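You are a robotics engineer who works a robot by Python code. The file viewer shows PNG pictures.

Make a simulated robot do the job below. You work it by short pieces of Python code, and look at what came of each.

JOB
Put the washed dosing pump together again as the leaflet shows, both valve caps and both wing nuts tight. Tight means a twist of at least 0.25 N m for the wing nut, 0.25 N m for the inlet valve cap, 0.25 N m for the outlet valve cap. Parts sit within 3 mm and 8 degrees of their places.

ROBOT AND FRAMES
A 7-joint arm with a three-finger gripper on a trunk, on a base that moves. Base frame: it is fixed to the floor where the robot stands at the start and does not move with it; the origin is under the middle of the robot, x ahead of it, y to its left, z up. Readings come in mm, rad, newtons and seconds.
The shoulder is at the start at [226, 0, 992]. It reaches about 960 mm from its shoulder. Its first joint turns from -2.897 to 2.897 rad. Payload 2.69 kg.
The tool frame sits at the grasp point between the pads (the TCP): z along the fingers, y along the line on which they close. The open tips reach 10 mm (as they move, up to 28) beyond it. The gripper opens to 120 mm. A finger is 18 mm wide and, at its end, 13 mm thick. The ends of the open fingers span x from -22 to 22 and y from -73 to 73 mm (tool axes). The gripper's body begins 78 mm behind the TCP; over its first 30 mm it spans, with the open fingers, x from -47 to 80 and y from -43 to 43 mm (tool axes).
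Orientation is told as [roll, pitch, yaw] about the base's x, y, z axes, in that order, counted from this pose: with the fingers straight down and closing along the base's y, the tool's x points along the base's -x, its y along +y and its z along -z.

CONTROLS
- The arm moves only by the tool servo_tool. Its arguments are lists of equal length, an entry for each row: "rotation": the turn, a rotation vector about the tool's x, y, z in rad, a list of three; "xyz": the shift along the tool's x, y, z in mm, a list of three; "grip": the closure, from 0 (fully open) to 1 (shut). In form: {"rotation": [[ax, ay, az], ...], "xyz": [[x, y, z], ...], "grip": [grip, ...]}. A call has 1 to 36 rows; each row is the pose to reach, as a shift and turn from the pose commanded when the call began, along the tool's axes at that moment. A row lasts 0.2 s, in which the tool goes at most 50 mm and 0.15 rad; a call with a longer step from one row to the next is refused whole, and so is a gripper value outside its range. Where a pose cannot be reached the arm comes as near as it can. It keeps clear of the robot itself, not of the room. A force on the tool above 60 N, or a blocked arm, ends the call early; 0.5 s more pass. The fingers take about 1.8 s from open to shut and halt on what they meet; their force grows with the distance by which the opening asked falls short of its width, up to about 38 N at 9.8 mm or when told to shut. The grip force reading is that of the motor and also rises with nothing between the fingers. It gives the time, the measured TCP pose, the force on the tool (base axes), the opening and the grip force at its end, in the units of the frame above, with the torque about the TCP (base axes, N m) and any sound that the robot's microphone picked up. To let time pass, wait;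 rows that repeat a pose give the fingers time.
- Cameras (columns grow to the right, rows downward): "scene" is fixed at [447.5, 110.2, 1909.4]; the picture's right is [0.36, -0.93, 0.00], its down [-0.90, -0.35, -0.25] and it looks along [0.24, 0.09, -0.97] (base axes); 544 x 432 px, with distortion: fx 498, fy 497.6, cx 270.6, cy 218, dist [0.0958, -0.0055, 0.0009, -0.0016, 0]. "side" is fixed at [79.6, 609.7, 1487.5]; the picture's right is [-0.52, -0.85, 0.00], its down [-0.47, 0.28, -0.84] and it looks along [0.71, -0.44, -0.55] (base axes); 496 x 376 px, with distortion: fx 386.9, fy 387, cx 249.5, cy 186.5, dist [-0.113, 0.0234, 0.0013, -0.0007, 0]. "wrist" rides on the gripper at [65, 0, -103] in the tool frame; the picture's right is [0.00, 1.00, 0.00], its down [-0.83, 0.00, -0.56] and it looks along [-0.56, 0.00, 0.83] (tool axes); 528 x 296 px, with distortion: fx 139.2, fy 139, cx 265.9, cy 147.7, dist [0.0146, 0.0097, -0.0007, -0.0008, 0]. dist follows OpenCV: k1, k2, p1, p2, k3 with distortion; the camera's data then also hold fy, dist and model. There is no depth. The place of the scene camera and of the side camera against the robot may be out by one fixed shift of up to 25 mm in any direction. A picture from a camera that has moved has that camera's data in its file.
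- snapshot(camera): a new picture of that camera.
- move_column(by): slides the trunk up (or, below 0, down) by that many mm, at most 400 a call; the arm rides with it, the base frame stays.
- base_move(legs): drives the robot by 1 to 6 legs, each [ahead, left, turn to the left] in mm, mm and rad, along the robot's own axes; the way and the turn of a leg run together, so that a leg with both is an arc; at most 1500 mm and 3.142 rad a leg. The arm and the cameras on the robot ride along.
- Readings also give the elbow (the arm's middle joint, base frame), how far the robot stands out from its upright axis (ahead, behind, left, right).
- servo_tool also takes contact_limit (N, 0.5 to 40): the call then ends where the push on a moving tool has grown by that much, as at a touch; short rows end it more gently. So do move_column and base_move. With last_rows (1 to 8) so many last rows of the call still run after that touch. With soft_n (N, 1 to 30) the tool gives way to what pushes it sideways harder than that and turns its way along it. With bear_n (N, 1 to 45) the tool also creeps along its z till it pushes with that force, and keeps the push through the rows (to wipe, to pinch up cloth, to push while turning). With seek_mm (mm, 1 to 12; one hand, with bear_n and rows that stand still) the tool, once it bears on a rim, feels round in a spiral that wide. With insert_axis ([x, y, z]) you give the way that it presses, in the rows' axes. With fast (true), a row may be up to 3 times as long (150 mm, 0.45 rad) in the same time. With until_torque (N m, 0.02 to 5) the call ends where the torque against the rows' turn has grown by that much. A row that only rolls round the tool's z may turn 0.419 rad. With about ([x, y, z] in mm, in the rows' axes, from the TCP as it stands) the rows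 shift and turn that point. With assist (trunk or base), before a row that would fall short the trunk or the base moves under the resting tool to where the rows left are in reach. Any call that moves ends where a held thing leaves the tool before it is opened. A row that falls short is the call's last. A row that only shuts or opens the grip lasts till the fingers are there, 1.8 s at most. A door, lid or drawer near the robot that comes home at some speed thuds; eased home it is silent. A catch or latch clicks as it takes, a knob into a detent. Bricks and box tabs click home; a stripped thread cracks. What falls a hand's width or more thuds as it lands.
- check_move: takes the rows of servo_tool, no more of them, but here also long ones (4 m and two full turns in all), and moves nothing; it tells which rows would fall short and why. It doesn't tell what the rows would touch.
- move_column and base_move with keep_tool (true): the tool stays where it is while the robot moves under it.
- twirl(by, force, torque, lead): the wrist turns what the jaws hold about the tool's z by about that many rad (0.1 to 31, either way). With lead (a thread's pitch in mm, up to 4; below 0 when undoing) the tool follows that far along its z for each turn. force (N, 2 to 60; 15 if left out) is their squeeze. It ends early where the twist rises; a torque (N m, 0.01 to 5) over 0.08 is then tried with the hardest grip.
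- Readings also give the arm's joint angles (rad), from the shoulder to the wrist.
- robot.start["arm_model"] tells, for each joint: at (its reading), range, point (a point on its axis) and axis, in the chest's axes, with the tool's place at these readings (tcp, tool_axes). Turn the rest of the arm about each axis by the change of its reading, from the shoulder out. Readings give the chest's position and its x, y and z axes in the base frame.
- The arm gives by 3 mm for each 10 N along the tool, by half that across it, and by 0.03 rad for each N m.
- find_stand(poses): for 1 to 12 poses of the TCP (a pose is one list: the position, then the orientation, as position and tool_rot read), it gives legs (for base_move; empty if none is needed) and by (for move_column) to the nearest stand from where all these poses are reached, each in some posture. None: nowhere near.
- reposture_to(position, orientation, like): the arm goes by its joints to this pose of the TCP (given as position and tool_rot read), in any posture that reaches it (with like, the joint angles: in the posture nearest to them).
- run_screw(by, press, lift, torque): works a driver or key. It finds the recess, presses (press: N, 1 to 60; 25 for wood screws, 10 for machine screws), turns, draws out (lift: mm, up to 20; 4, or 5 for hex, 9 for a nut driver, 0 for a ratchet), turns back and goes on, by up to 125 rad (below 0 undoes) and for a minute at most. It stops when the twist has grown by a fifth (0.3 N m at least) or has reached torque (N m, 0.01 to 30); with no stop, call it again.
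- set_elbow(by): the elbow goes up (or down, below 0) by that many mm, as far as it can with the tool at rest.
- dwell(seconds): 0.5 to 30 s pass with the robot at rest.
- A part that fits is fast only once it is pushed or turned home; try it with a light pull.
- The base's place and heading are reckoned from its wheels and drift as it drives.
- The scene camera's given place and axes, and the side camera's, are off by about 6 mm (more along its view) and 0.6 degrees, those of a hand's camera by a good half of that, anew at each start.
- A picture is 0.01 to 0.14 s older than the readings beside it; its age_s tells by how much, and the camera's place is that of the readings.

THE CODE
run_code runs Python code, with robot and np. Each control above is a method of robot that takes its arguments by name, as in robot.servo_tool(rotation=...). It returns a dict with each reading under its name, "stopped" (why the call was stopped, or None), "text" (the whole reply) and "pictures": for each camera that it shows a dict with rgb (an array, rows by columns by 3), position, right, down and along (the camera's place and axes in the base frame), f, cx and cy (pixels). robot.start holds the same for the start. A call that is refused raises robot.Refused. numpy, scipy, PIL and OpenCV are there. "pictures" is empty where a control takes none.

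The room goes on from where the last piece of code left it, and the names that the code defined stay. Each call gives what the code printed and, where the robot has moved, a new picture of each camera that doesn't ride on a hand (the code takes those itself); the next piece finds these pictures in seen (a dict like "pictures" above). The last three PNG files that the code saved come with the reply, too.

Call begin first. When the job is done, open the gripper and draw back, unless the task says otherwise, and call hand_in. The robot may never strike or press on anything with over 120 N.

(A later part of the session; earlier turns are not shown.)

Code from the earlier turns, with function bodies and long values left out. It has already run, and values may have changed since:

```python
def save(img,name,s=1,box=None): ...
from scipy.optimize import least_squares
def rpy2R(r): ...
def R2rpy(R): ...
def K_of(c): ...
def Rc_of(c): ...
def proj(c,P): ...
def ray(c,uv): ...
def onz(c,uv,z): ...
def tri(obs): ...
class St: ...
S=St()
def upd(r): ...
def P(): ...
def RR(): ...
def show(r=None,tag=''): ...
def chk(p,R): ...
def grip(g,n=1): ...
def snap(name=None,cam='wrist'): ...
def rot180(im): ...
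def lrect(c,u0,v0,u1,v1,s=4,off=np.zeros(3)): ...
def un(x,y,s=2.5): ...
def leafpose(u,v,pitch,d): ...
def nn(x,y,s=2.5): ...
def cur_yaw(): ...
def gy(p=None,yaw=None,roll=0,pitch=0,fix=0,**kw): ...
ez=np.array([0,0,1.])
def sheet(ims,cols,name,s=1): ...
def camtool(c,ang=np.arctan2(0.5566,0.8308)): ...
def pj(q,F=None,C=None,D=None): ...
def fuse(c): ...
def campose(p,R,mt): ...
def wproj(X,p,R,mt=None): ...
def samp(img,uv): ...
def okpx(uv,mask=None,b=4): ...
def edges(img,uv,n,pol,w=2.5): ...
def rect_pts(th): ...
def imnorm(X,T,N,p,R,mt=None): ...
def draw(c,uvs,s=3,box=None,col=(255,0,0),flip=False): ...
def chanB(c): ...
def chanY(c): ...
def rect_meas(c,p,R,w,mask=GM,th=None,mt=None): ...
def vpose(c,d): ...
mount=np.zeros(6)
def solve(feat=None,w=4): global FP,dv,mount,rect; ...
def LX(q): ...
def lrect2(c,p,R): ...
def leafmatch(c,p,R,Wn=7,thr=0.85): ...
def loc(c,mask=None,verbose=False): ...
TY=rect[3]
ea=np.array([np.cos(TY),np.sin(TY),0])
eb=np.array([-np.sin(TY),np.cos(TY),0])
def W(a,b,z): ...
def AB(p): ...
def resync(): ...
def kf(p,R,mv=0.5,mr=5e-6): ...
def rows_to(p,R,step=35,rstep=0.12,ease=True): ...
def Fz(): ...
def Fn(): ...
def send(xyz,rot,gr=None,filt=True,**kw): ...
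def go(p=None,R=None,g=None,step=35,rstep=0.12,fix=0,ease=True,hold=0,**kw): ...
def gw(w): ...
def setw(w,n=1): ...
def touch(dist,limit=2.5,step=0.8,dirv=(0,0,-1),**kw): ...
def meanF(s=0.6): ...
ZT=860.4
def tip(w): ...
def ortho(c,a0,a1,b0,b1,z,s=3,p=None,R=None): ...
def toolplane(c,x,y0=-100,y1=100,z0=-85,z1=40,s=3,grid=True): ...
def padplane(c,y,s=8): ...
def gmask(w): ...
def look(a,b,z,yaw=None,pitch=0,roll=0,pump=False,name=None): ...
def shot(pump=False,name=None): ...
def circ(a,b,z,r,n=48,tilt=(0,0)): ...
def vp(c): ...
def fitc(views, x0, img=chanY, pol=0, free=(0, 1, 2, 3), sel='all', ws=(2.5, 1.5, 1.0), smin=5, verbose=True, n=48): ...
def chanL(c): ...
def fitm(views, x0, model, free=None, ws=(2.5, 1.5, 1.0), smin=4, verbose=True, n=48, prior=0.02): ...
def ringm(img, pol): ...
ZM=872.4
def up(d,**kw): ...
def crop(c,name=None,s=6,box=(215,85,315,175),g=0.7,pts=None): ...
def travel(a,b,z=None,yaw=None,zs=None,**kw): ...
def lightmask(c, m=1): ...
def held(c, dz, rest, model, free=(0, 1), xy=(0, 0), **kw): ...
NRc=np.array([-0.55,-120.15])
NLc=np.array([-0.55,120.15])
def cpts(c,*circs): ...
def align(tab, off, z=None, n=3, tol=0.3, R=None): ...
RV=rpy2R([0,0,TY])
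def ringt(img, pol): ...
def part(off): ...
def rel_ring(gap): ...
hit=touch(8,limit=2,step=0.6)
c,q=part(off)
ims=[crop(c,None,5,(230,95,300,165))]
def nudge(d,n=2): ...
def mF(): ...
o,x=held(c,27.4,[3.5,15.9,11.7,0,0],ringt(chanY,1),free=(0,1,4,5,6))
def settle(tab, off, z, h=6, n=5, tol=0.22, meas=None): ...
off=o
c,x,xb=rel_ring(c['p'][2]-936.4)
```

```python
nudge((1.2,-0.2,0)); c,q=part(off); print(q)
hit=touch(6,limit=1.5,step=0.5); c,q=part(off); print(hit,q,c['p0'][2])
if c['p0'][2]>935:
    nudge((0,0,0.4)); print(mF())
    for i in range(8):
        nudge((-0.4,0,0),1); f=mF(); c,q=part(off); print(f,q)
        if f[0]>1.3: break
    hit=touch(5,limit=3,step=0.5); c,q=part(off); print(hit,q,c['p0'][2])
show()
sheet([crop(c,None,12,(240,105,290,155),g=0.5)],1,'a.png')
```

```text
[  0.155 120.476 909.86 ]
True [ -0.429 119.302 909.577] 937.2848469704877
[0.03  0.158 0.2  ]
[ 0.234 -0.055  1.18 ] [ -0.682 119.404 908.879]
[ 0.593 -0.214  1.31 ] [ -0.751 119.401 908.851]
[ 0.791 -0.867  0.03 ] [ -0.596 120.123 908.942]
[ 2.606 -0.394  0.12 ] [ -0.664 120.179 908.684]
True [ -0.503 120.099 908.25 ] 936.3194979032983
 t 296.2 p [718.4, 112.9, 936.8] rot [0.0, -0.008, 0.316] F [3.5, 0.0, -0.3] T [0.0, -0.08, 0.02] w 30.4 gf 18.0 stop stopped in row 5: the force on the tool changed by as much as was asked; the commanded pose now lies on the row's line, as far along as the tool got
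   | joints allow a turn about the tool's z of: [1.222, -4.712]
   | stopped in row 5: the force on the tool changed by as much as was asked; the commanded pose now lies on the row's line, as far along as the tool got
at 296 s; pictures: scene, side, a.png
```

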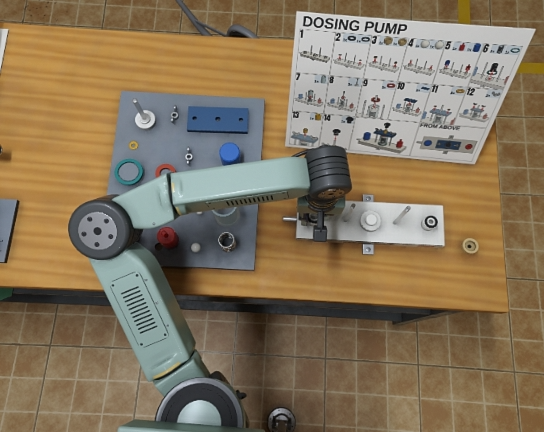

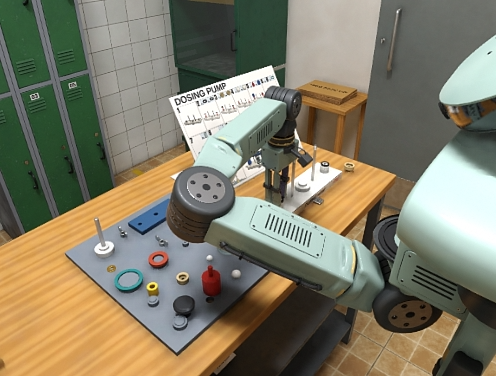

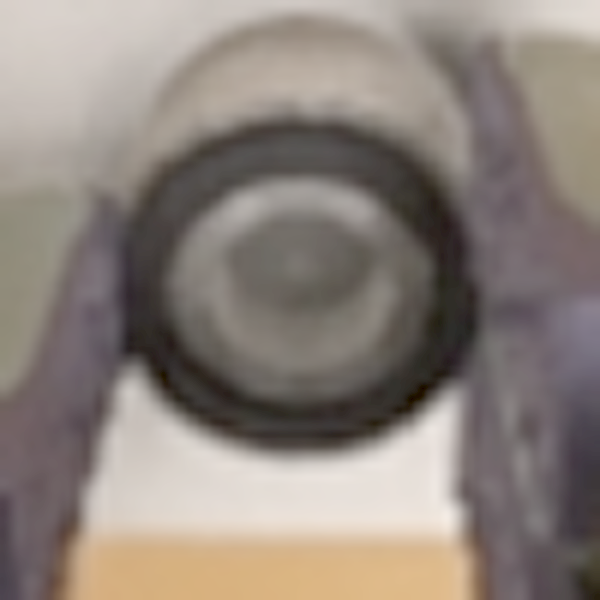

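```python
for i in range(4):
    nudge((0.3,0,0),1); f=mF(); print(f)
    if f[0]<1.3: break
for i in range(8):
    nudge((0,0,-0.5),1); f=mF(); c,q=part(off); print(f,q,S.r['gripper_width'])
    if f[2]>4.5: break
sheet([crop(c,None,12,(240,105,290,155),g=0.5)],1,'a.png')
```

```text
[ 3.374 -0.36   0.34 ]
[ 3.264 -0.892  0.39 ]
[ 1.008 -0.264  0.15 ]
[ 0.352 -0.083 -0.02 ] [ -0.622 120.057 908.325] 30.4
[ 3.287 -0.626  1.59 ] [ -0.665 119.845 908.102] 30.4
[ 0.584 -0.337  0.18 ] [ -1.445 119.495 908.365] 30.4
[ 0.669 -0.238  0.67 ] [ -0.885 119.708 907.437] 30.4
[0.541 0.792 1.33 ] [ -0.241 119.942 906.21 ] 30.4
[ 0.779 -0.19   1.83 ] [ -0.241 119.954 906.209] 30.4
[ 0.257 -0.147  2.31 ] [ -0.254 119.955 906.198] 30.4
[0.392 0.009 2.94 ] [ -0.283 119.95  906.18 ] 30.4
at 304 s; pictures: scene, side, a.png
```

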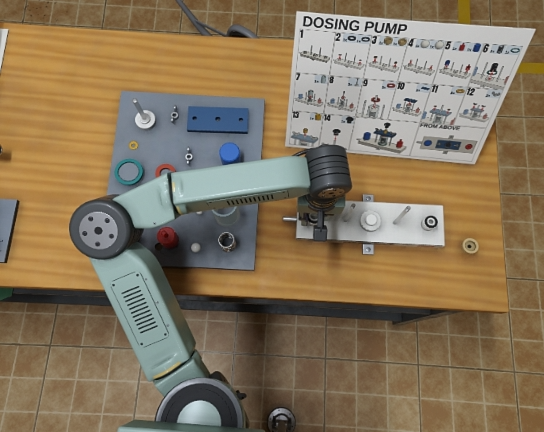

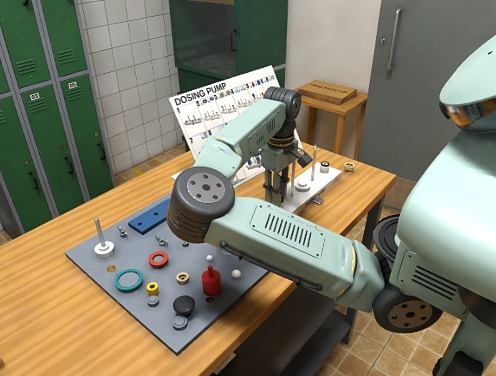

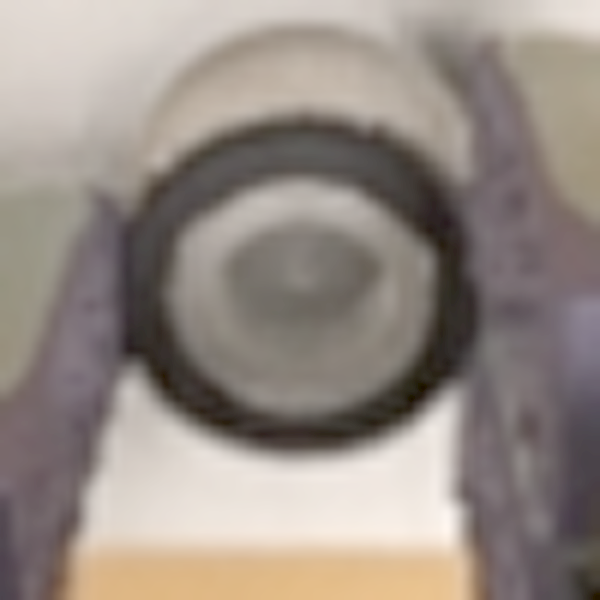

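```python
nudge((0,0,0.6),1); setw(42); resync(); up(12,step=5); setw(64)
V1=[look(NLc[0]+40,NLc[1],945,pump=True),look(NLc[0]-35,NLc[1],945,pump=True),look(NLc[0],NLc[1]+5,945,pump=True)]
fitm(V1,[*NLc,906.2,3.5,15.9,11.7,0,0],ringt(chanY,1))
travel(NRc[0]+40,NRc[1],945)
V2=[shot(True),look(NRc[0]-35,NRc[1],945,pump=True),look(NRc[0],NRc[1]-5,945,pump=True)]
fitm(V2,[*NRc,906.2,3.5,12.9,8.7,0,0],ringt(chanY,1))
sheet([ortho(c,-25,25,95,145,909,7) for c in V1]+[ortho(c,-25,25,-145,-95,909,7) for c in V2],3,'a.png')
```

```text
fit [ -0.5  119.75 907.79   0.29  16.14  11.32   0.02  -0.  ] n 296 med 0.2
fit [  -0.8  -120.36  908.75    0.35   12.99    8.17    0.06   -0.02] n 296 med 0.18
at 321 s; pictures: scene, side, a.png
```

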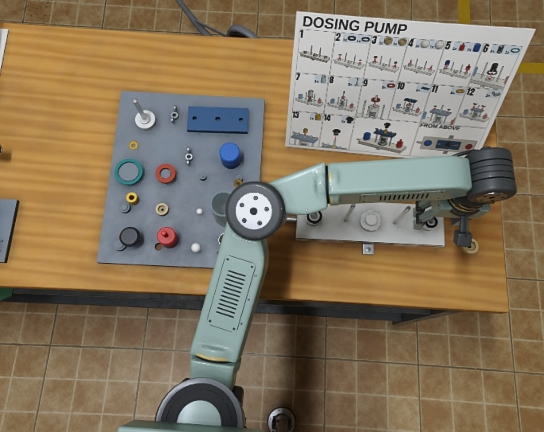

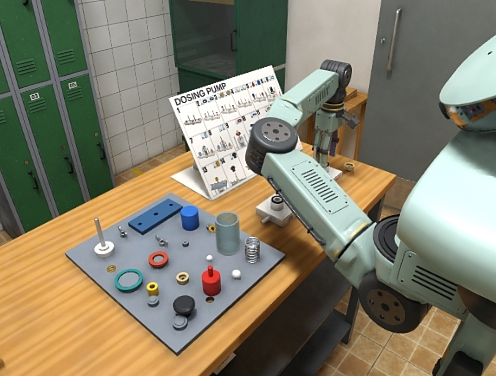

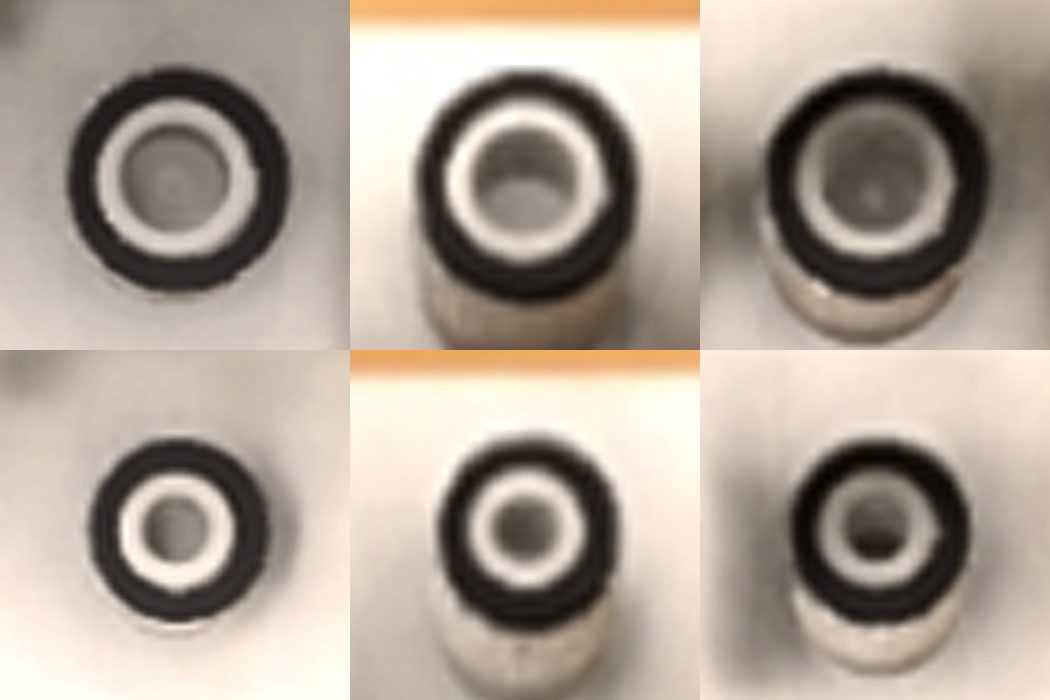

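```python
go(W(-20,-205,950))
SL=[look(-38,-208,930),look(5,-208,930),look(-75,-208,925),look(-85,-208,905,pitch=-0.5)]
look(-60,-208,950)
travel(8,446,940)
SS=[shot(),look(50,446,940),look(-15,452,975)]
go(W(8,446,975))
sheet([ortho(c,-68,-8,-238,-178,880,6) for c in SL]+[ortho(c,-22,38,416,476,883,6) for c in SS],4,'a.png')
```

```text
at 342 s; pictures: scene, side, a.png
```

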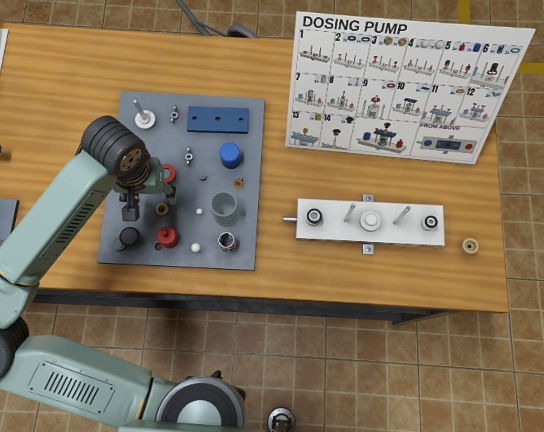

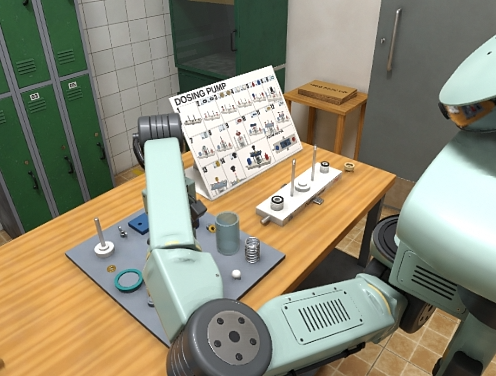

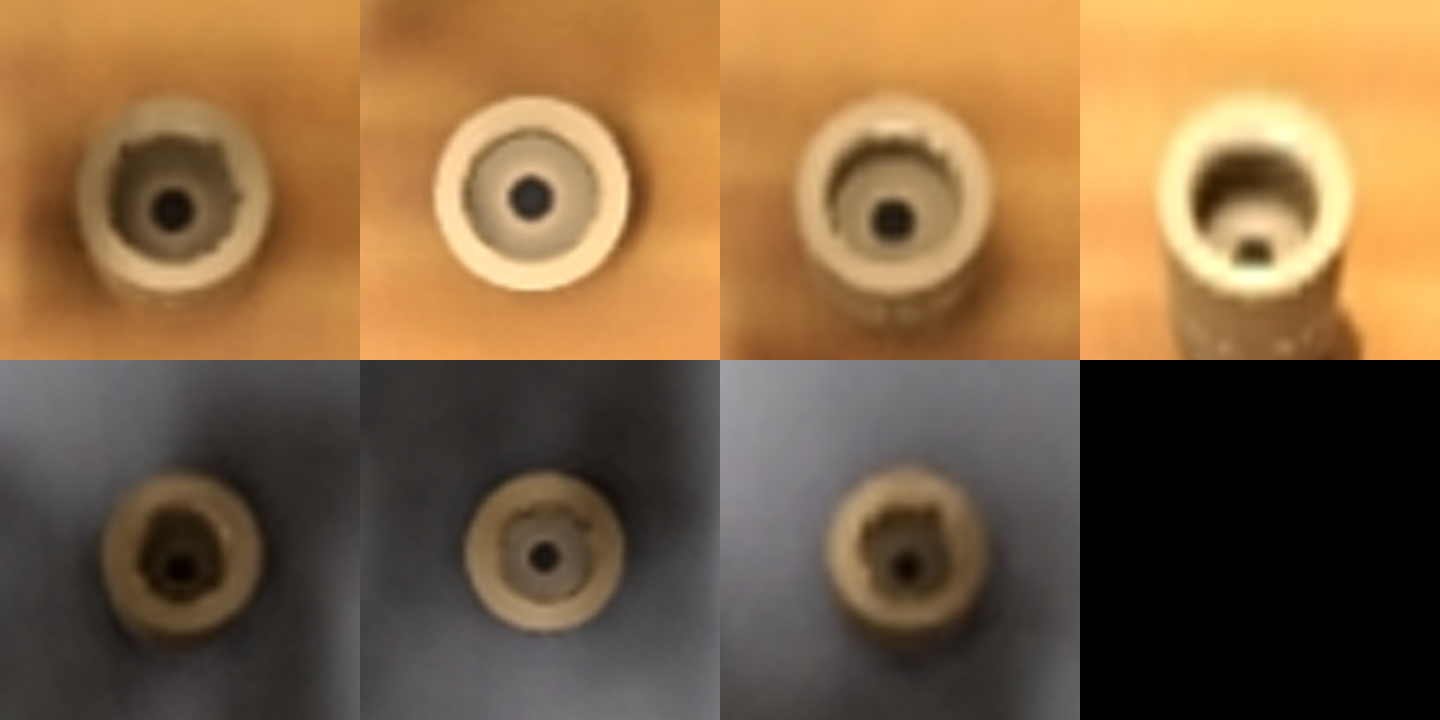

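```python
def chanR(c):
    if 'RB' not in c: c['RB']=c['rgb'][...,0].astype(float)-0.8*c['rgb'][...,2]
    return c['RB']
for v in SL+SS: v['mask']=lightmask(v,2)
sl=fitm(SL,[-40,-207,880,16,11],lambda x:[(x[0],x[1],x[2],x[3],'far',-1,chanB),(x[0],x[1],x[2],x[4],'all',1,chanY)])
fitm(SL,[-40,-207,874,3.7],lambda x:[(x[0],x[1],x[2],x[3],'all',1,chanY)])
ss=fitm(SS,[6,445.5,884,13,8],lambda x:[(x[0],x[1],x[2],x[3],'all',-1,chanR),(x[0],x[1],x[2],x[4],'all',1,chanY)])
fitm(SS,[6,445.5,879,2.5],lambda x:[(x[0],x[1],x[2],x[3],'all',1,chanY)])
print(S.r['elbow'],S.r['joint angles'])
c=SL[3]; p,R=vp(c); u=wproj(W(sl[0],sl[1],872),p,R)[0].astype(int)
crop(c,'a.png',10,(u[0]-35,u[1]-30,u[0]+35,u[1]+30),pts=cpts(c,(*sl[:3],16),(sl[0],sl[1],sl[2]-12,16),(sl[0],sl[1],ZT,7.5)));
```

```text
fit [ -40.44 -206.7   879.38   16.35   11.21] n 315 med 0.23
fit [ -40.41 -206.74  873.53    3.73] n 193 med 0.1
fit [  5.89 445.2  883.28  13.08   8.36] n 274 med 0.23
fit [  5.89 445.23 876.64   2.53] n 148 med 0.16
[292.1, 503.7, 1104.5] [-1.401, 1.845, 1.182, 1.909, 1.169, 1.831, 2.492]
at 342 s; pictures: a.png
```

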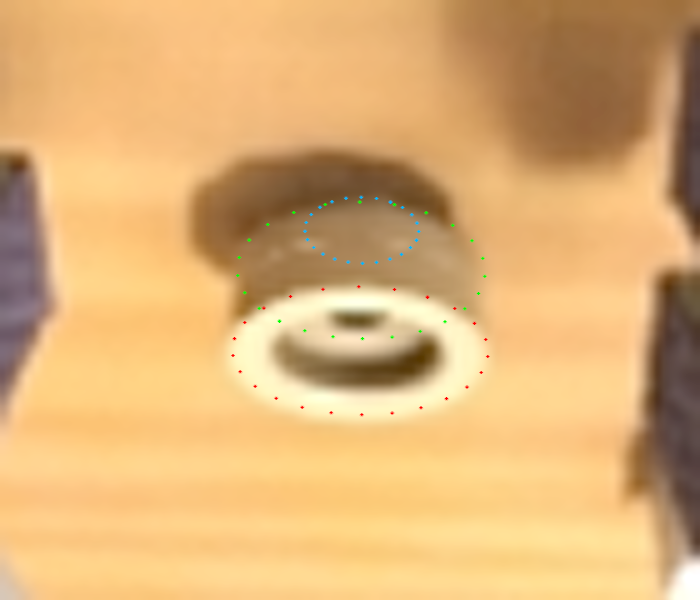

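```python
def seatm(ro,ri,img=chanR,pol=-1): return lambda x:[(x[0],x[1],x[2],x[3],'far',pol,img),(x[0],x[1],x[2],x[4],'all',1,chanY)]
setw(42); go(W(ss[0],ss[1]-0.7,925),RV); c=shot(); c['mask']=lightmask(c)
x=fitm([c],[ss[0],ss[1],884.3,13,8.3],seatm(13,8),free=(0,1))
r=go(W(x[0],x[1]-0.7,903),RV,step=4,contact_limit=4); show()
setw(31); setw(18,2); show()
zg=shot()['p'][2]; print('grip z',zg,'body bottom below tcp',zg-ZM)
r=up(14,step=2,contact_limit=8); show()
travel(NRc[0],NRc[1],965); c=shot(True)
o,x=held(c,zg-884.4,[13,8.3],seatm(13,8,chanB,1),free=(0,1,3,4)); print(o)
crop(c,'a.png',8,pts=cpts(c,(*x[:3],x[3]),(*x[:3],x[4]),(x[0],x[1],x[2]-12,x[3])));
```

```text
fit [  5.51 444.68 884.3   13.     8.3 ] n 70 med 0.13
 t 346.6 p [625.5, 421.8, 904.6] rot [0.001, 0.004, 0.318] F [-0.5, 0.6, -0.8] T [0.01, 0.0, -0.02] w 41.6 gf 0.1 stop None
   | joints allow a turn about the tool's z of: [0.524, -1.745]
 t 348.2 p [625.3, 422.1, 904.7] rot [0.003, 0.004, 0.318] F [0.3, 1.5, 1.3] T [0.04, -0.01, -0.04] w 24.7 gf 23.8 stop None
   | mean force: [-0.21, 0.54, 0.48]
   | joints allow a turn about the tool's z of: [0.524, -1.745]
grip z 903.6858331092799 body bottom below tcp 31.285833109279906
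 t 350.6 p [625.0, 421.8, 916.3] rot [0.001, 0.004, 0.318] F [-0.5, -0.2, -0.2] T [-0.04, 0.08, -0.01] w 24.7 gf 23.8 stop None
   | joints allow a turn about the tool's z of: [0.524, -1.571]
fit [   0.26 -119.45  945.97   13.41    7.61] n 58 med 0.13
[ 1.188  1.316 19.279]
at 359 s; pictures: scene, side, a.png
```

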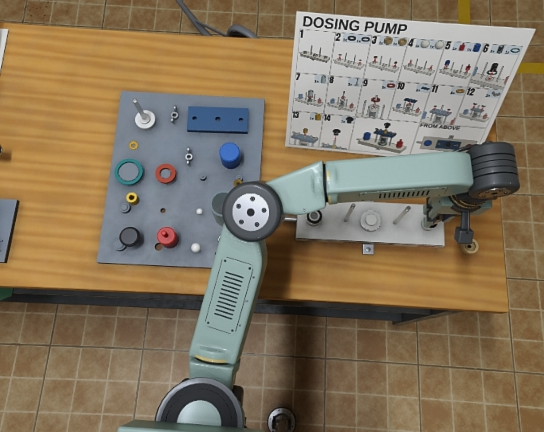

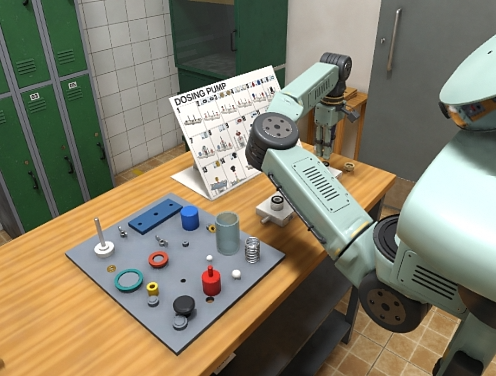

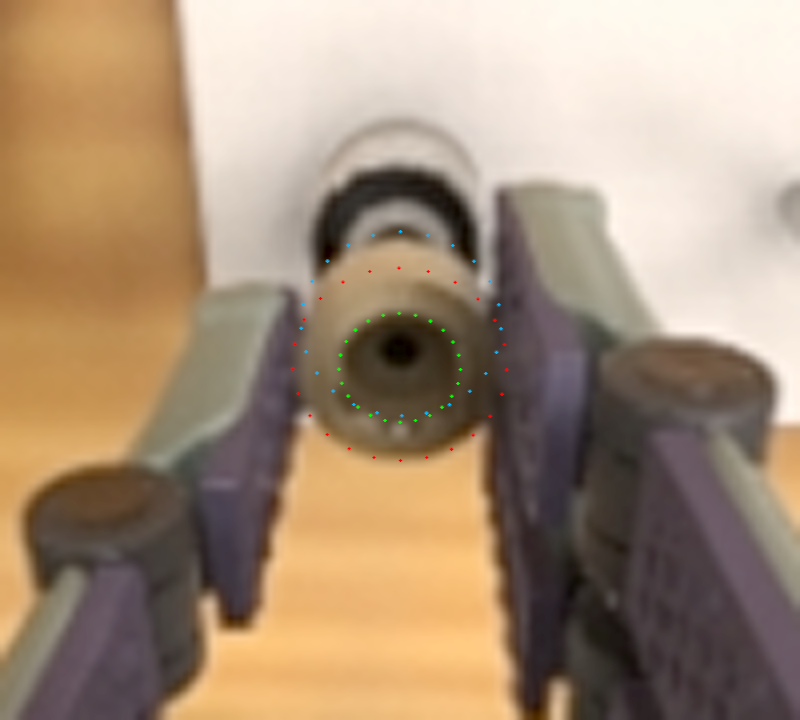

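```python
holem=lambda x:[(x[0],x[1],x[2],x[3],'all',1,chanY)]
o,x=held(c,zg-877.7,[2.5],holem,free=(0,1,3)); print(o)
off=np.array([o[0],o[1],zg-ZM])   # body bottom
c=align(NRc,off,909.1+off[2]+8+3,R=RV,tol=0.4)
hit=touch(14,limit=2.5,step=0.7); c,q=part(off); print(hit,'body bottom',q); show()
crop(c,'a.png',8);
```

```text
fit [   0.96 -119.55  939.27    2.58] n 51 med 0.06
[ 0.504  1.239 25.981]
  align: part [  -0.37 -119.52  920.63] err [-0.18 -0.63] rpy [ -2.1  -2.7 314.3]
  align: part [  -0.78 -120.25  920.04] err [0.23 0.1 ] rpy [  4.9  -2.9 312.8]
True body bottom [  -0.585 -120.291  910.624]
 t 364.8 p [792.8, -115.5, 941.6] rot [0.006, -0.004, 0.312] F [0.1, 0.9, 0.8] T [0.01, 0.04, 0.0] w 24.7 gf 24.1 stop stopped in row 18: the force on the tool changed by as much as was asked; the commanded pose now lies on the row's line, as far along as the tool got
   | joints allow a turn about the tool's z of: [1.396, -4.712]
   | stopped in row 18: the force on the tool changed by as much as was asked; the commanded pose now lies on the row's line, as far along as the tool got
at 365 s; pictures: scene, side, a.png
```

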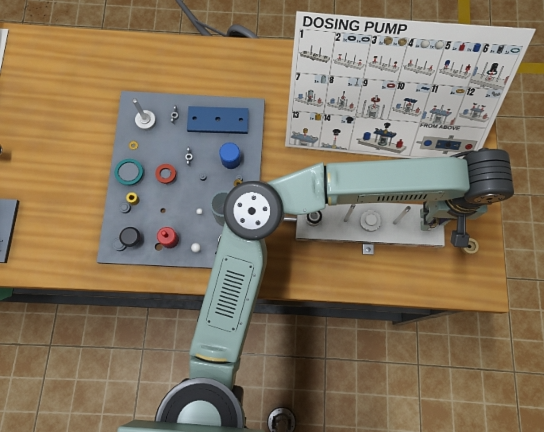

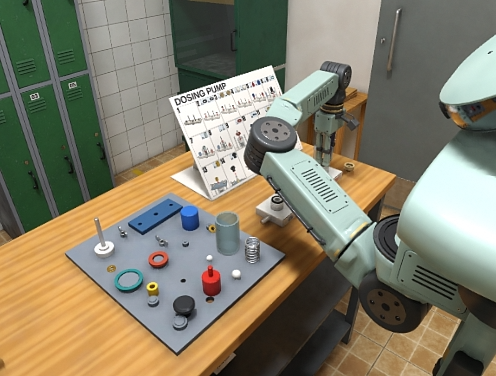

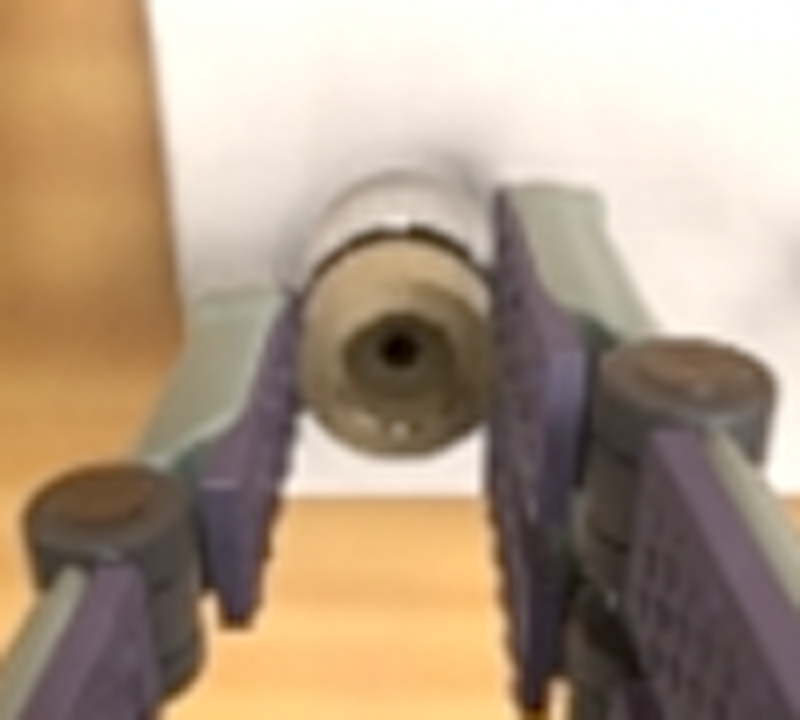

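```python
for i in range(2):
    nudge((0,0,-1.0),1); f=mF(); c,q=part(off); print(f,q)
nudge((0,0,1.7),1); setw(38); resync(); up(16,step=5); setw(60)
V=[look(NRc[0]+40,NRc[1],960,pump=True),look(NRc[0]-30,NRc[1],960,pump=True)]
for v in V: v['mask']=lightmask(v,2)
fitm(V,[*NRc,915.5,2.5],holem); fitm(V,[*NRc,922,13],lambda x:[(*x[:4],'far',1,chanB)])
ims=[ortho(c,-25,25,-145,-95,921.5,7) for c in V]
go(W(sl[0],sl[1]-0.8,960)); setw(50); go(W(sl[0],sl[1]-0.8,920),RV); c=shot(); c['mask']=lightmask(c)
x=fitm([c],[sl[0],sl[1],873.5,3.7],holem,free=(0,1))
r=go(W(x[0],x[1]-0.8,898.5),RV,step=4,contact_limit=4); c=shot(); c['mask']=lightmask(c)
x=fitm([c],[sl[0],sl[1],873.5,3.7],holem,free=(0,1)); print('tcp',AB(c['p']))
ims.append(crop(c,None,5,(230,95,300,165))); sheet(ims,3,'a.png')
```

```text
[ 0.011 -0.224  2.21 ] [  -0.653 -120.305  910.539]
[ 0.173 -0.309  4.38 ] [  -0.641 -120.254  910.472]
fit [  -0.21 -120.28  915.22    2.58] n 100 med 0.04
fit [  -0.65 -120.59  921.11   13.62] n 55 med 0.14
fit [ -40.56 -207.51  873.5     3.7 ] n 50 med 0.06
fit [ -40.65 -207.7   873.5     3.7 ] n 50 med 0.08
tcp [ -40.324 -208.746  898.158]
at 379 s; pictures: scene, side, a.png
```

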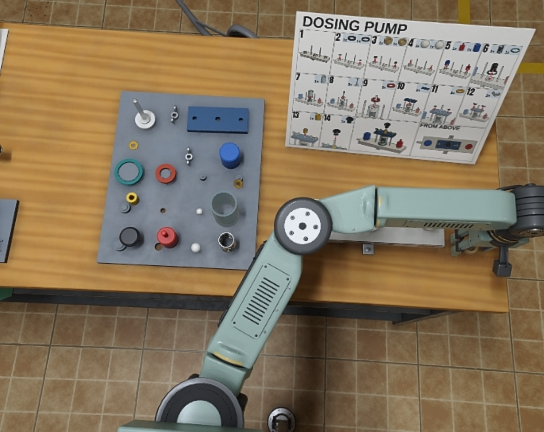

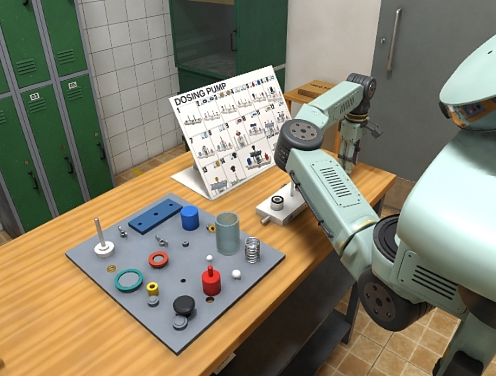

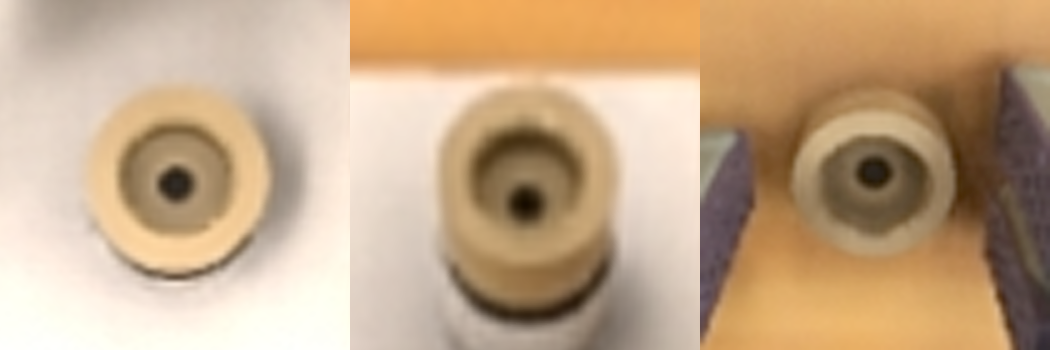

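```python
setw(37); setw(24,2); show(); zg=shot()['p'][2]
up(12,step=3); travel(NLc[0],NLc[1],965); c=shot(True)
o,x=held(c,zg-873.5,[3.7],holem,free=(0,1,3)); print(o)
ims=[crop(c,None,5,(230,95,300,165))]
off=np.array([o[0],o[1],zg-867.5])
c=align(NLc,off,909.1+off[2]+7+3,R=RV,tol=0.4)
hit=touch(14,limit=2.5,step=0.7); c,q=part(off); print(hit,'body bottom',q); show()
ims.append(crop(c,None,5,(230,95,300,165))); sheet(ims,2,'a.png')
```

```text
t 380.3 p [783.1, -212.7, 898.4] rot [-0.001, 0.001, 0.312] F [-0.8, 0.1, 0.4] T [0.0, 0.03, 0.02] w 31.2 gf 24.4 stop None
   | mean force: [-0.01, 0.1, -0.21]
   | joints allow a turn about the tool's z of: [1.396, -4.712]
fit [ -2.57 121.93 941.62   3.84] n 51 med 0.04
[ 0.022  0.875 24.685]
  align: part [ -1.97 122.56 919.47] err [ 1.42 -2.41] rpy [  3.7   2.2 314.3]
  align: part [ -1.23 120.49 919.36] err [ 0.68 -0.34] rpy [  4.5   2.5 313.4]
  align: part [ -0.09 120.5  919.31] err [-0.46 -0.35] rpy [  3.5   1.7 313.9]
  align: part [  0.21 119.5  919.12] err [-0.76  0.65] rpy [  3.9   1.5 313.4]
True body bottom [  0.165 118.399 916.178]
 t 393.4 p [720.8, 111.2, 947.8] rot [0.004, 0.0, 0.312] F [0.2, 0.3, 0.6] T [0.01, -0.04, 0.01] w 31.2 gf 24.4 stop stopped in row 6: the force on the tool changed by as much as was asked; the commanded pose now lies on the row's line, as far along as the tool got
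   | joints allow a turn about the tool's z of: [1.222, -4.712]
   | stopped in row 6: the force on the tool changed by as much as was asked; the commanded pose now lies on the row's line, as far along as the tool got
at 393 s; pictures: scene, side, a.png
```

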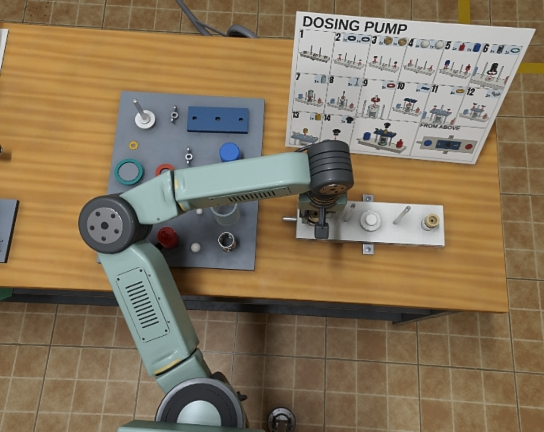

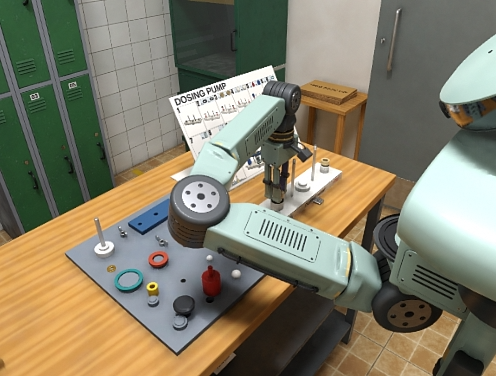

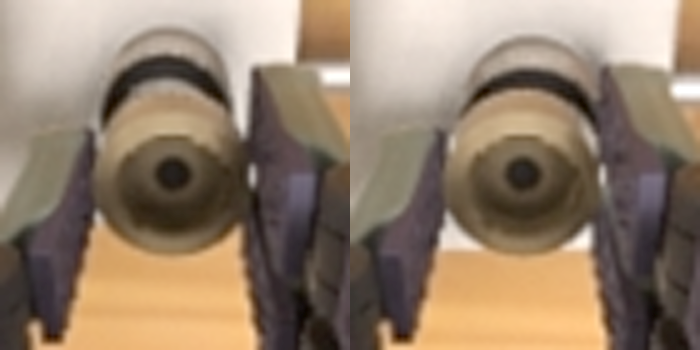

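```python
def peck(tab,off,zin,depth,n=8,limit=2.5,lift=1.5,gain=0.75,step=0.7,meas=None):
    # repeated light touches; success when the part's reference z is under zin
    for i in range(n):
        c,q=part(off) if meas is None else meas()
        e=np.array(tab)-q[:2]; f=np.array(S.r['wrist_force'])
        print('  peck',i,'part',q.round(2),'err',e.round(2),'F',f,'w',S.r['gripper_width'])
        if q[2]<zin: return True,c,q
        nudge((gain*e[0],gain*e[1],lift),1)
        touch(depth+lift,limit=limit,step=step)
    c,q=part(off) if meas is None else meas()
    print('  peck end',q.round(2))
    return q[2]<zin,c,q
ok,c,q=peck(NLc,off,911.5,9); print(ok)
if ok:
    for i in range(2):
        nudge((0,0,-1.0),1); f=mF(); c,q=part(off); print(f,q)
crop(c,'a.png',6);
```

```text
peck 0 part [  0.16 118.39 916.22] err [-0.71  1.76] F [0.2 0.3 0.6] w 31.2
  peck 1 part [ -0.48 120.34 911.23] err [-0.07 -0.19] F [ 0.5  0.  -0.3] w 31.2
True
[ 0.055  0.203 -0.22 ] [ -0.804 120.227 910.318]
[0.171 0.008 0.03 ] [ -0.458 120.196 909.202]
at 398 s; pictures: scene, side, a.png
```

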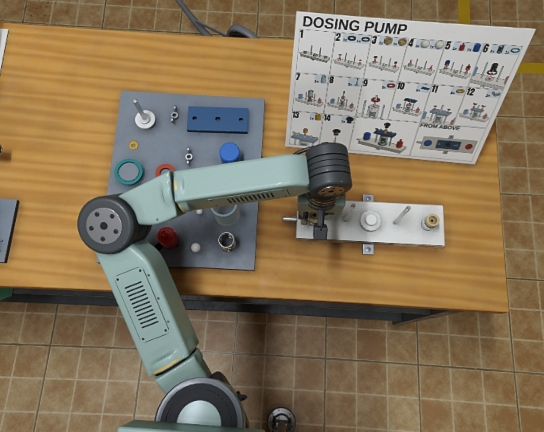

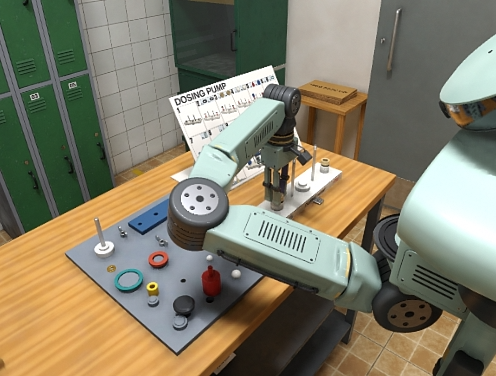

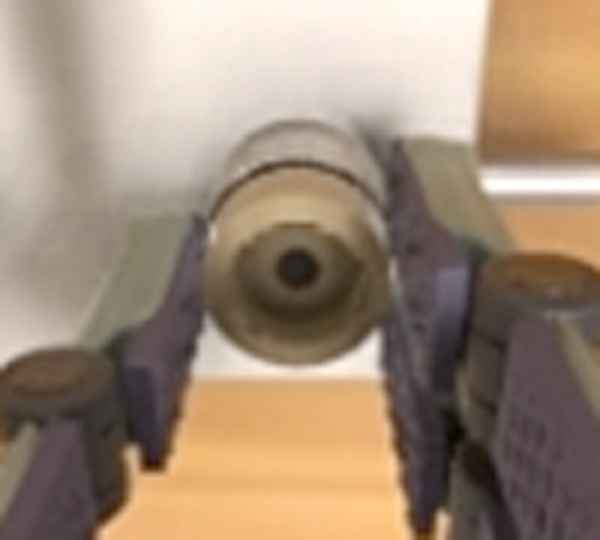

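```python
for i in range(5):
    nudge((0,0,-0.7),1); f=mF(); c,q=part(off); print(f,q)
    if f[2]>3: break
nudge((0,0,1.0),1); setw(44); resync(); up(16,step=5); setw(60)
V=[look(NLc[0]+40,NLc[1],960,pump=True),look(NLc[0]-30,NLc[1],960,pump=True)]
for v in V: v['mask']=lightmask(v,2)
fitm(V,[*NLc,915.5,3.7],holem); fitm(V,[*NLc,922,16],lambda x:[(*x[:4],'far',1,chanB)])
ims=[ortho(c,-25,25,95,145,921.5,7) for c in V]; sheet(ims,2,'b.png')
setw(90); travel(0,350,1000)
BV=[shot(),look(50,340,995),look(-40,350,995),look(-20,400,995,yaw=TY+1.2),look(-20,340,995,yaw=TY+1.2)]
print(S.r['elbow'])
sheet([ortho(c,-105,45,265,455,882,3) for c in (BV[0],BV[1],BV[3])],3,'a.png')
```

```text
[-0.182 -0.141 -0.28 ] [ -0.831 120.235 908.27 ]
[-0.073  0.097 -0.57 ] [ -0.805 120.22  908.314]
[ 0.003 -0.022  2.15 ] [ -0.871 120.144 908.144]
[0.577 0.191 2.99 ] [ -0.814 120.149 908.108]
[ 0.551 -0.084  5.36 ] [ -0.877 120.23  907.956]
fit [ -1.   120.08 915.17   3.75] n 100 med 0.04
fit [ -1.41 119.76 920.7   16.55] n 58 med 0.2
[322.1, 486.9, 1160.5]
at 423 s; pictures: scene, side, b.png, a.png
```

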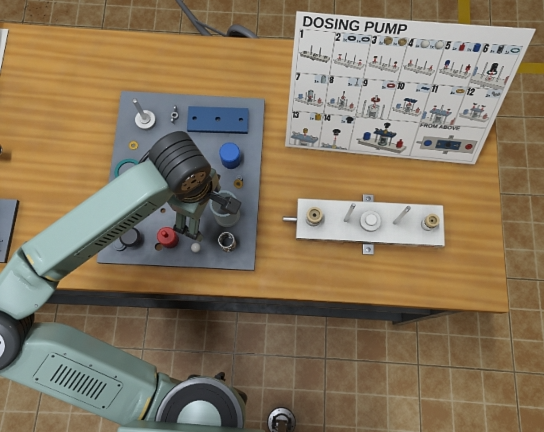

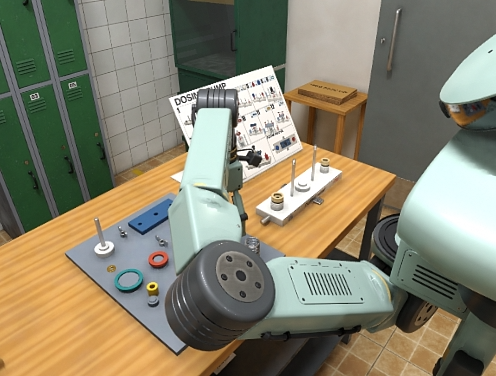

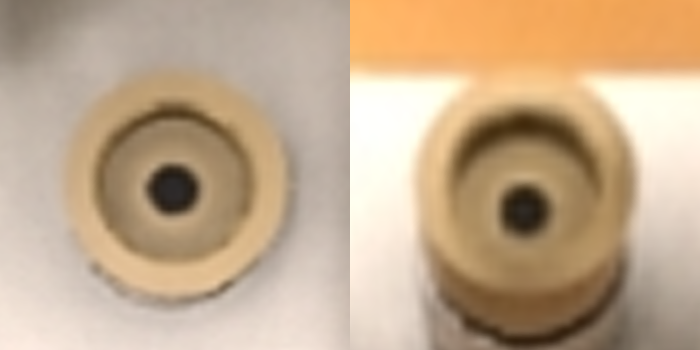

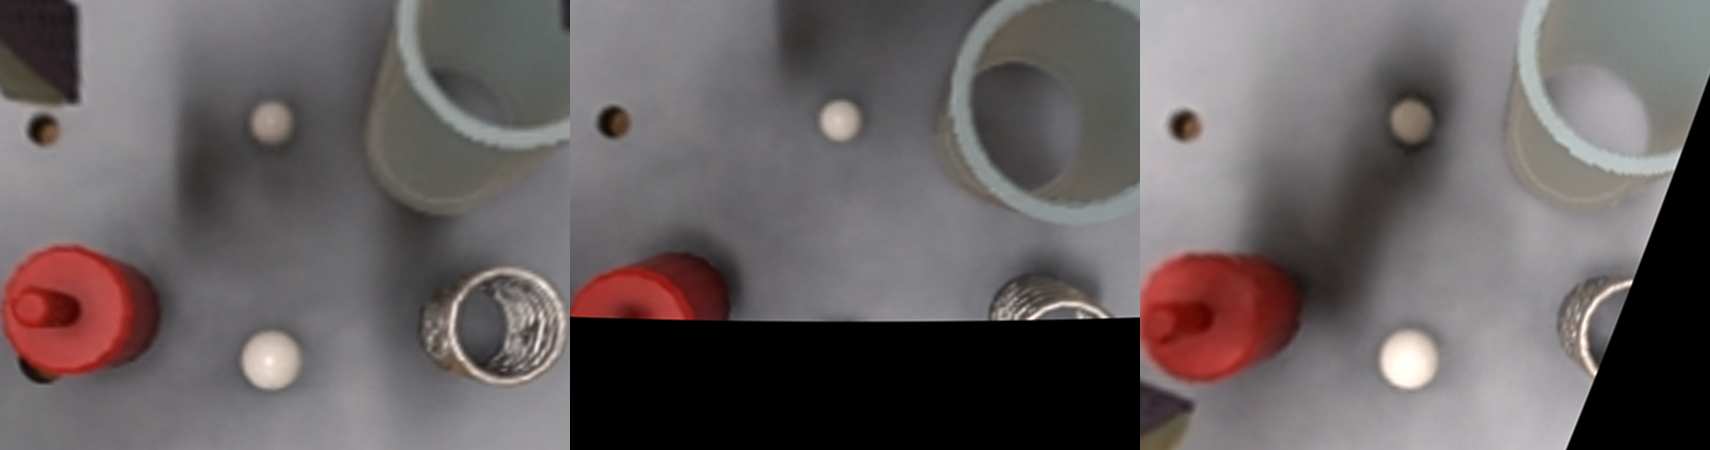

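```python
def sph(x,o,n=36):
    C=W(*x[:3]); d=C-o; L=np.linalg.norm(d); d/=L; u=np.cross(d,[1,0,0.]); u/=np.linalg.norm(u); v=np.cross(d,u); r=x[3]
    t=np.linspace(0,2*np.pi,n,endpoint=False); N=np.cos(t)[:,None]*u+np.sin(t)[:,None]*v; T=-np.sin(t)[:,None]*u+np.cos(t)[:,None]*v
    return C-d*r*r/L+N*r*np.sqrt(1-r*r/L/L),T,N
def fits(views,x0,free=(0,1,2,3),img=chanY,pol=-1,ws=(2.5,1.5,1),smin=5):
    x=np.array(x0,float); free=list(free)
    for w in ws:
        ms=[]
        for c in views:
            p,R=vp(c); o,_=campose(p,R,mount); X,T,N=sph(x,o); uv,n=imnorm(X,T,N,p,R); m_,s=edges(img(c),uv,n,pol,w); ok=okpx(uv,c['mask'])&(s>smin)
            if ok.any(): ms.append((np.where(ok)[0],m_[ok],n[ok],p,R,o))
        def f(y):
            xx=x.copy();xx[free]=y
            return np.concatenate([((wproj(sph(xx,o)[0][k],p,R)-m_)*n).sum(1) for k,m_,n,p,R,o in ms])
        s=least_squares(f,x[free],loss='soft_l1',f_scale=0.25); x[free]=s.x
    print('sphere',x.round(2),len(s.fun),np.median(np.abs(s.fun)).round(2)); return x
bs=fits(BV,[4.7,365,882,7]); bl=fits(BV,[-75,365,882,10])
def pxab(c,a0,a1,b0,b1,z,s,x,y):
    return wproj(W(a1-y/s,b1-x/s,z),*vp(c))[0]
def cam(c):
    p,R=vp(c); o,M=campose(p,R,mount); d=dict(c); d['position']=o; d['right'],d['down'],d['along']=M; return d
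box=(-105,45,265,455,882,3)
for n,l in [('redtip',[(0,28,306),(3,12,322)]),('springtop',[(0,505,325),(1,480,362)])]:
    print(n,AB(tri([(cam(BV[i]),pxab(BV[i],*box,x,y)) for i,x,y in l])[0]))
gl=fitm(BV,[4,306,953,25,21],lambda x:[(x[0],x[1],x[2],x[3],'far',-1,chanB),(x[0],x[1],x[2],x[4],'all',1,chanB)],ws=(5,3,1.5,1))
sheet([draw(c,cpts(c,(*gl[:3],gl[3]),(*gl[:3],gl[4]),(gl[0],gl[1],ZM,gl[3])),3,(160,0,360,170)) for c in (BV[0],BV[1],BV[4])],3,'a.png')
```

```text
sphere [  5.05 364.96 879.78   6.4 ] 178 0.2
sphere [-74.69 364.88 883.4    9.35] 144 0.21
redtip [-58.694 423.135 937.026]
springtop [-63.107 303.097 929.306]
fit [  3.12 305.59 954.91  27.86  23.24] n 309 med 0.3
at 423 s; pictures: a.png
```

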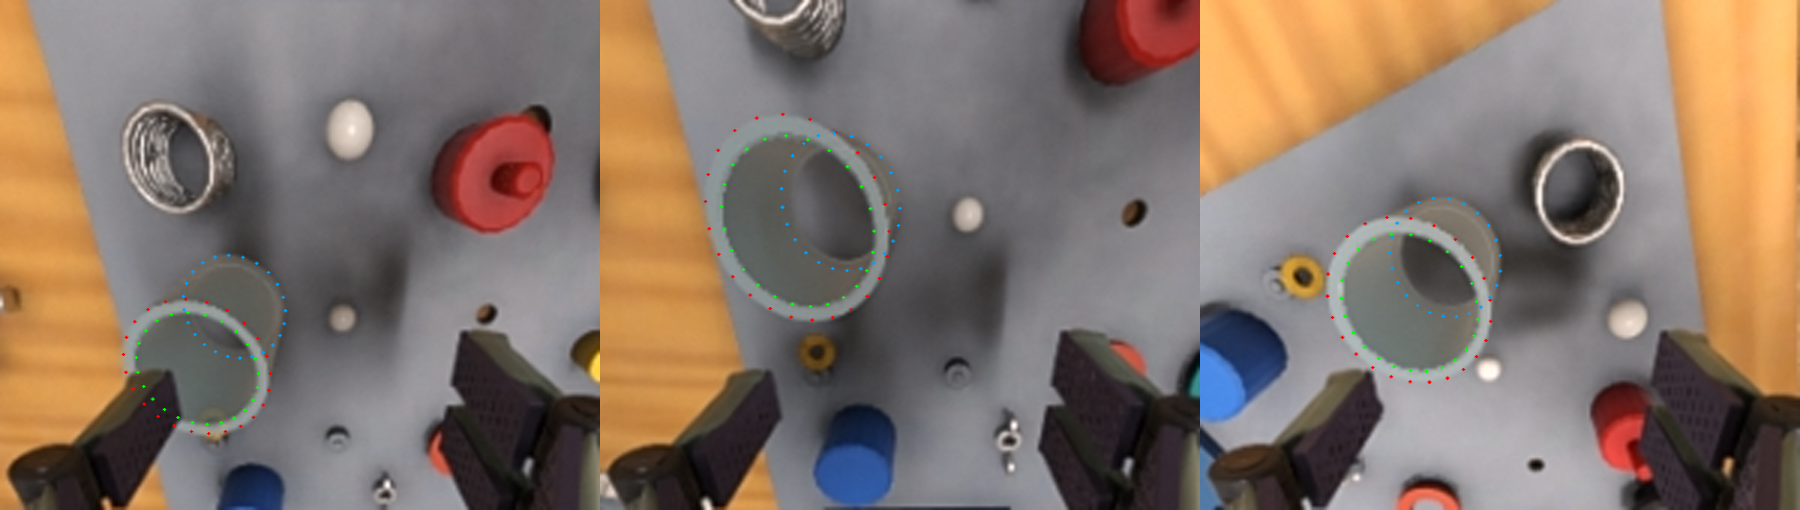

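```python
Y90=TY+np.pi/2; R90=rpy2R([0,0,Y90])
setw(28); 
print(chk(W(bs[0],bs[1],1000),[0,0,Y90]),'|',chk(W(bs[0],bs[1],904),[0,0,Y90]))
gy(W(bs[0],bs[1],1000),Y90); show()
r=go(W(bs[0]+1,bs[1],935),R90,step=8,contact_limit=4); c=shot(); c['mask']=lightmask(c); x=fits([c],[*bs[:3],6.4],free=(0,1))
r=go(W(x[0]+1.2,x[1],904.3),R90,step=4,contact_limit=4); c=shot(); c['mask']=lightmask(c); x=fits([c],[*bs[:3],6.4],free=(0,1)); print(AB(c['p'])); show()
crop(c,'a.png',4,(190,60,340,200));
```

```text
every row is in reach | every row is in reach
 t 425.7 p [647.2, 348.4, 1001.0] rot [0.001, -0.004, 1.887] F [-0.8, 0.3, 1.0] T [-0.03, -0.03, 0.0] w 27.8 gf 0.2 stop None
   | joints allow a turn about the tool's z of: [2.269, -0.175]
sphere [  4.98 365.24 879.78   6.4 ] 23 0.15
sphere [  5.57 362.23 879.78   6.4 ] 4 0.31
[  6.449 365.111 904.029]
 t 431.8 p [649.4, 349.0, 904.8] rot [-0.001, -0.002, 1.887] F [0.6, -0.5, -0.5] T [0.01, 0.0, 0.04] w 27.8 gf 0.1 stop None
   | joints allow a turn about the tool's z of: [2.269, -0.873]
at 432 s; pictures: scene, side, a.png
```

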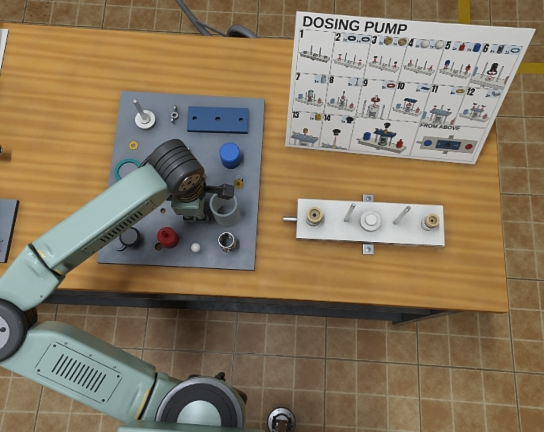

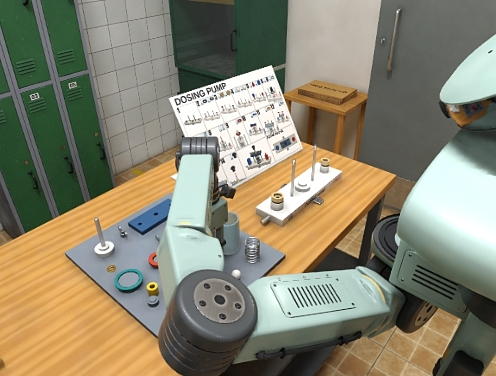

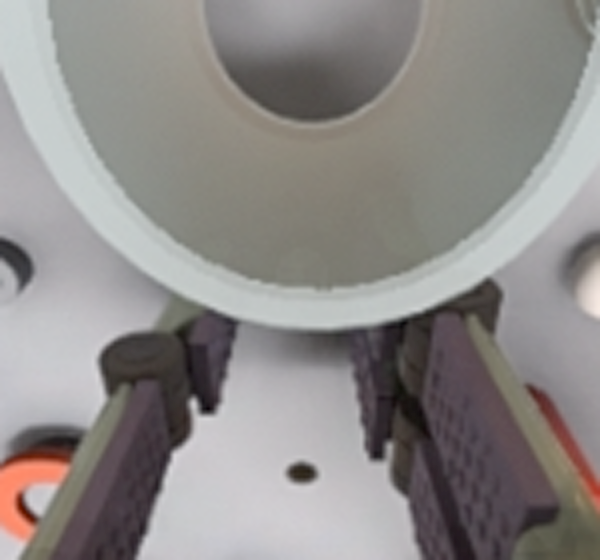

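```python
setw(17); show(); setw(7.5,2); show(); zg=shot()['p'][2]
up(8,step=2); show(); r=up(90,step=12,contact_limit=5); show()
c=shot(); crop(c,'a.png',6);
```

```text
t 432.4 p [649.5, 349.0, 904.8] rot [-0.001, -0.002, 1.887] F [-0.1, -0.7, -0.5] T [0.02, 0.01, -0.01] w 16.8 gf 0.1 stop None
   | mean force: [-0.02, -0.01, -0.23]
   | joints allow a turn about the tool's z of: [2.269, -0.873]
 t 433.4 p [649.5, 349.0, 904.8] rot [-0.001, -0.002, 1.887] F [-0.3, -1.1, 0.0] T [0.0, -0.01, -0.01] w 12.8 gf 13.9 stop None
   | mean force: [-0.02, -0.08, 0.24]
   | joints allow a turn about the tool's z of: [2.269, -0.873]
 t 435.1 p [649.6, 348.8, 911.2] rot [-0.001, -0.002, 1.887] F [1.1, 0.3, 0.0] T [-0.01, 0.0, -0.01] w 12.8 gf 14.6 stop None
   | joints allow a turn about the tool's z of: [2.269, -0.698]
 t 439.1 p [648.1, 347.8, 1002.6] rot [-0.001, -0.002, 1.887] F [-0.4, 0.2, 0.1] T [0.02, 0.0, 0.0] w 12.8 gf 14.9 stop None
   | joints allow a turn about the tool's z of: [2.269, -0.175]
at 439 s; pictures: scene, side, a.png
```

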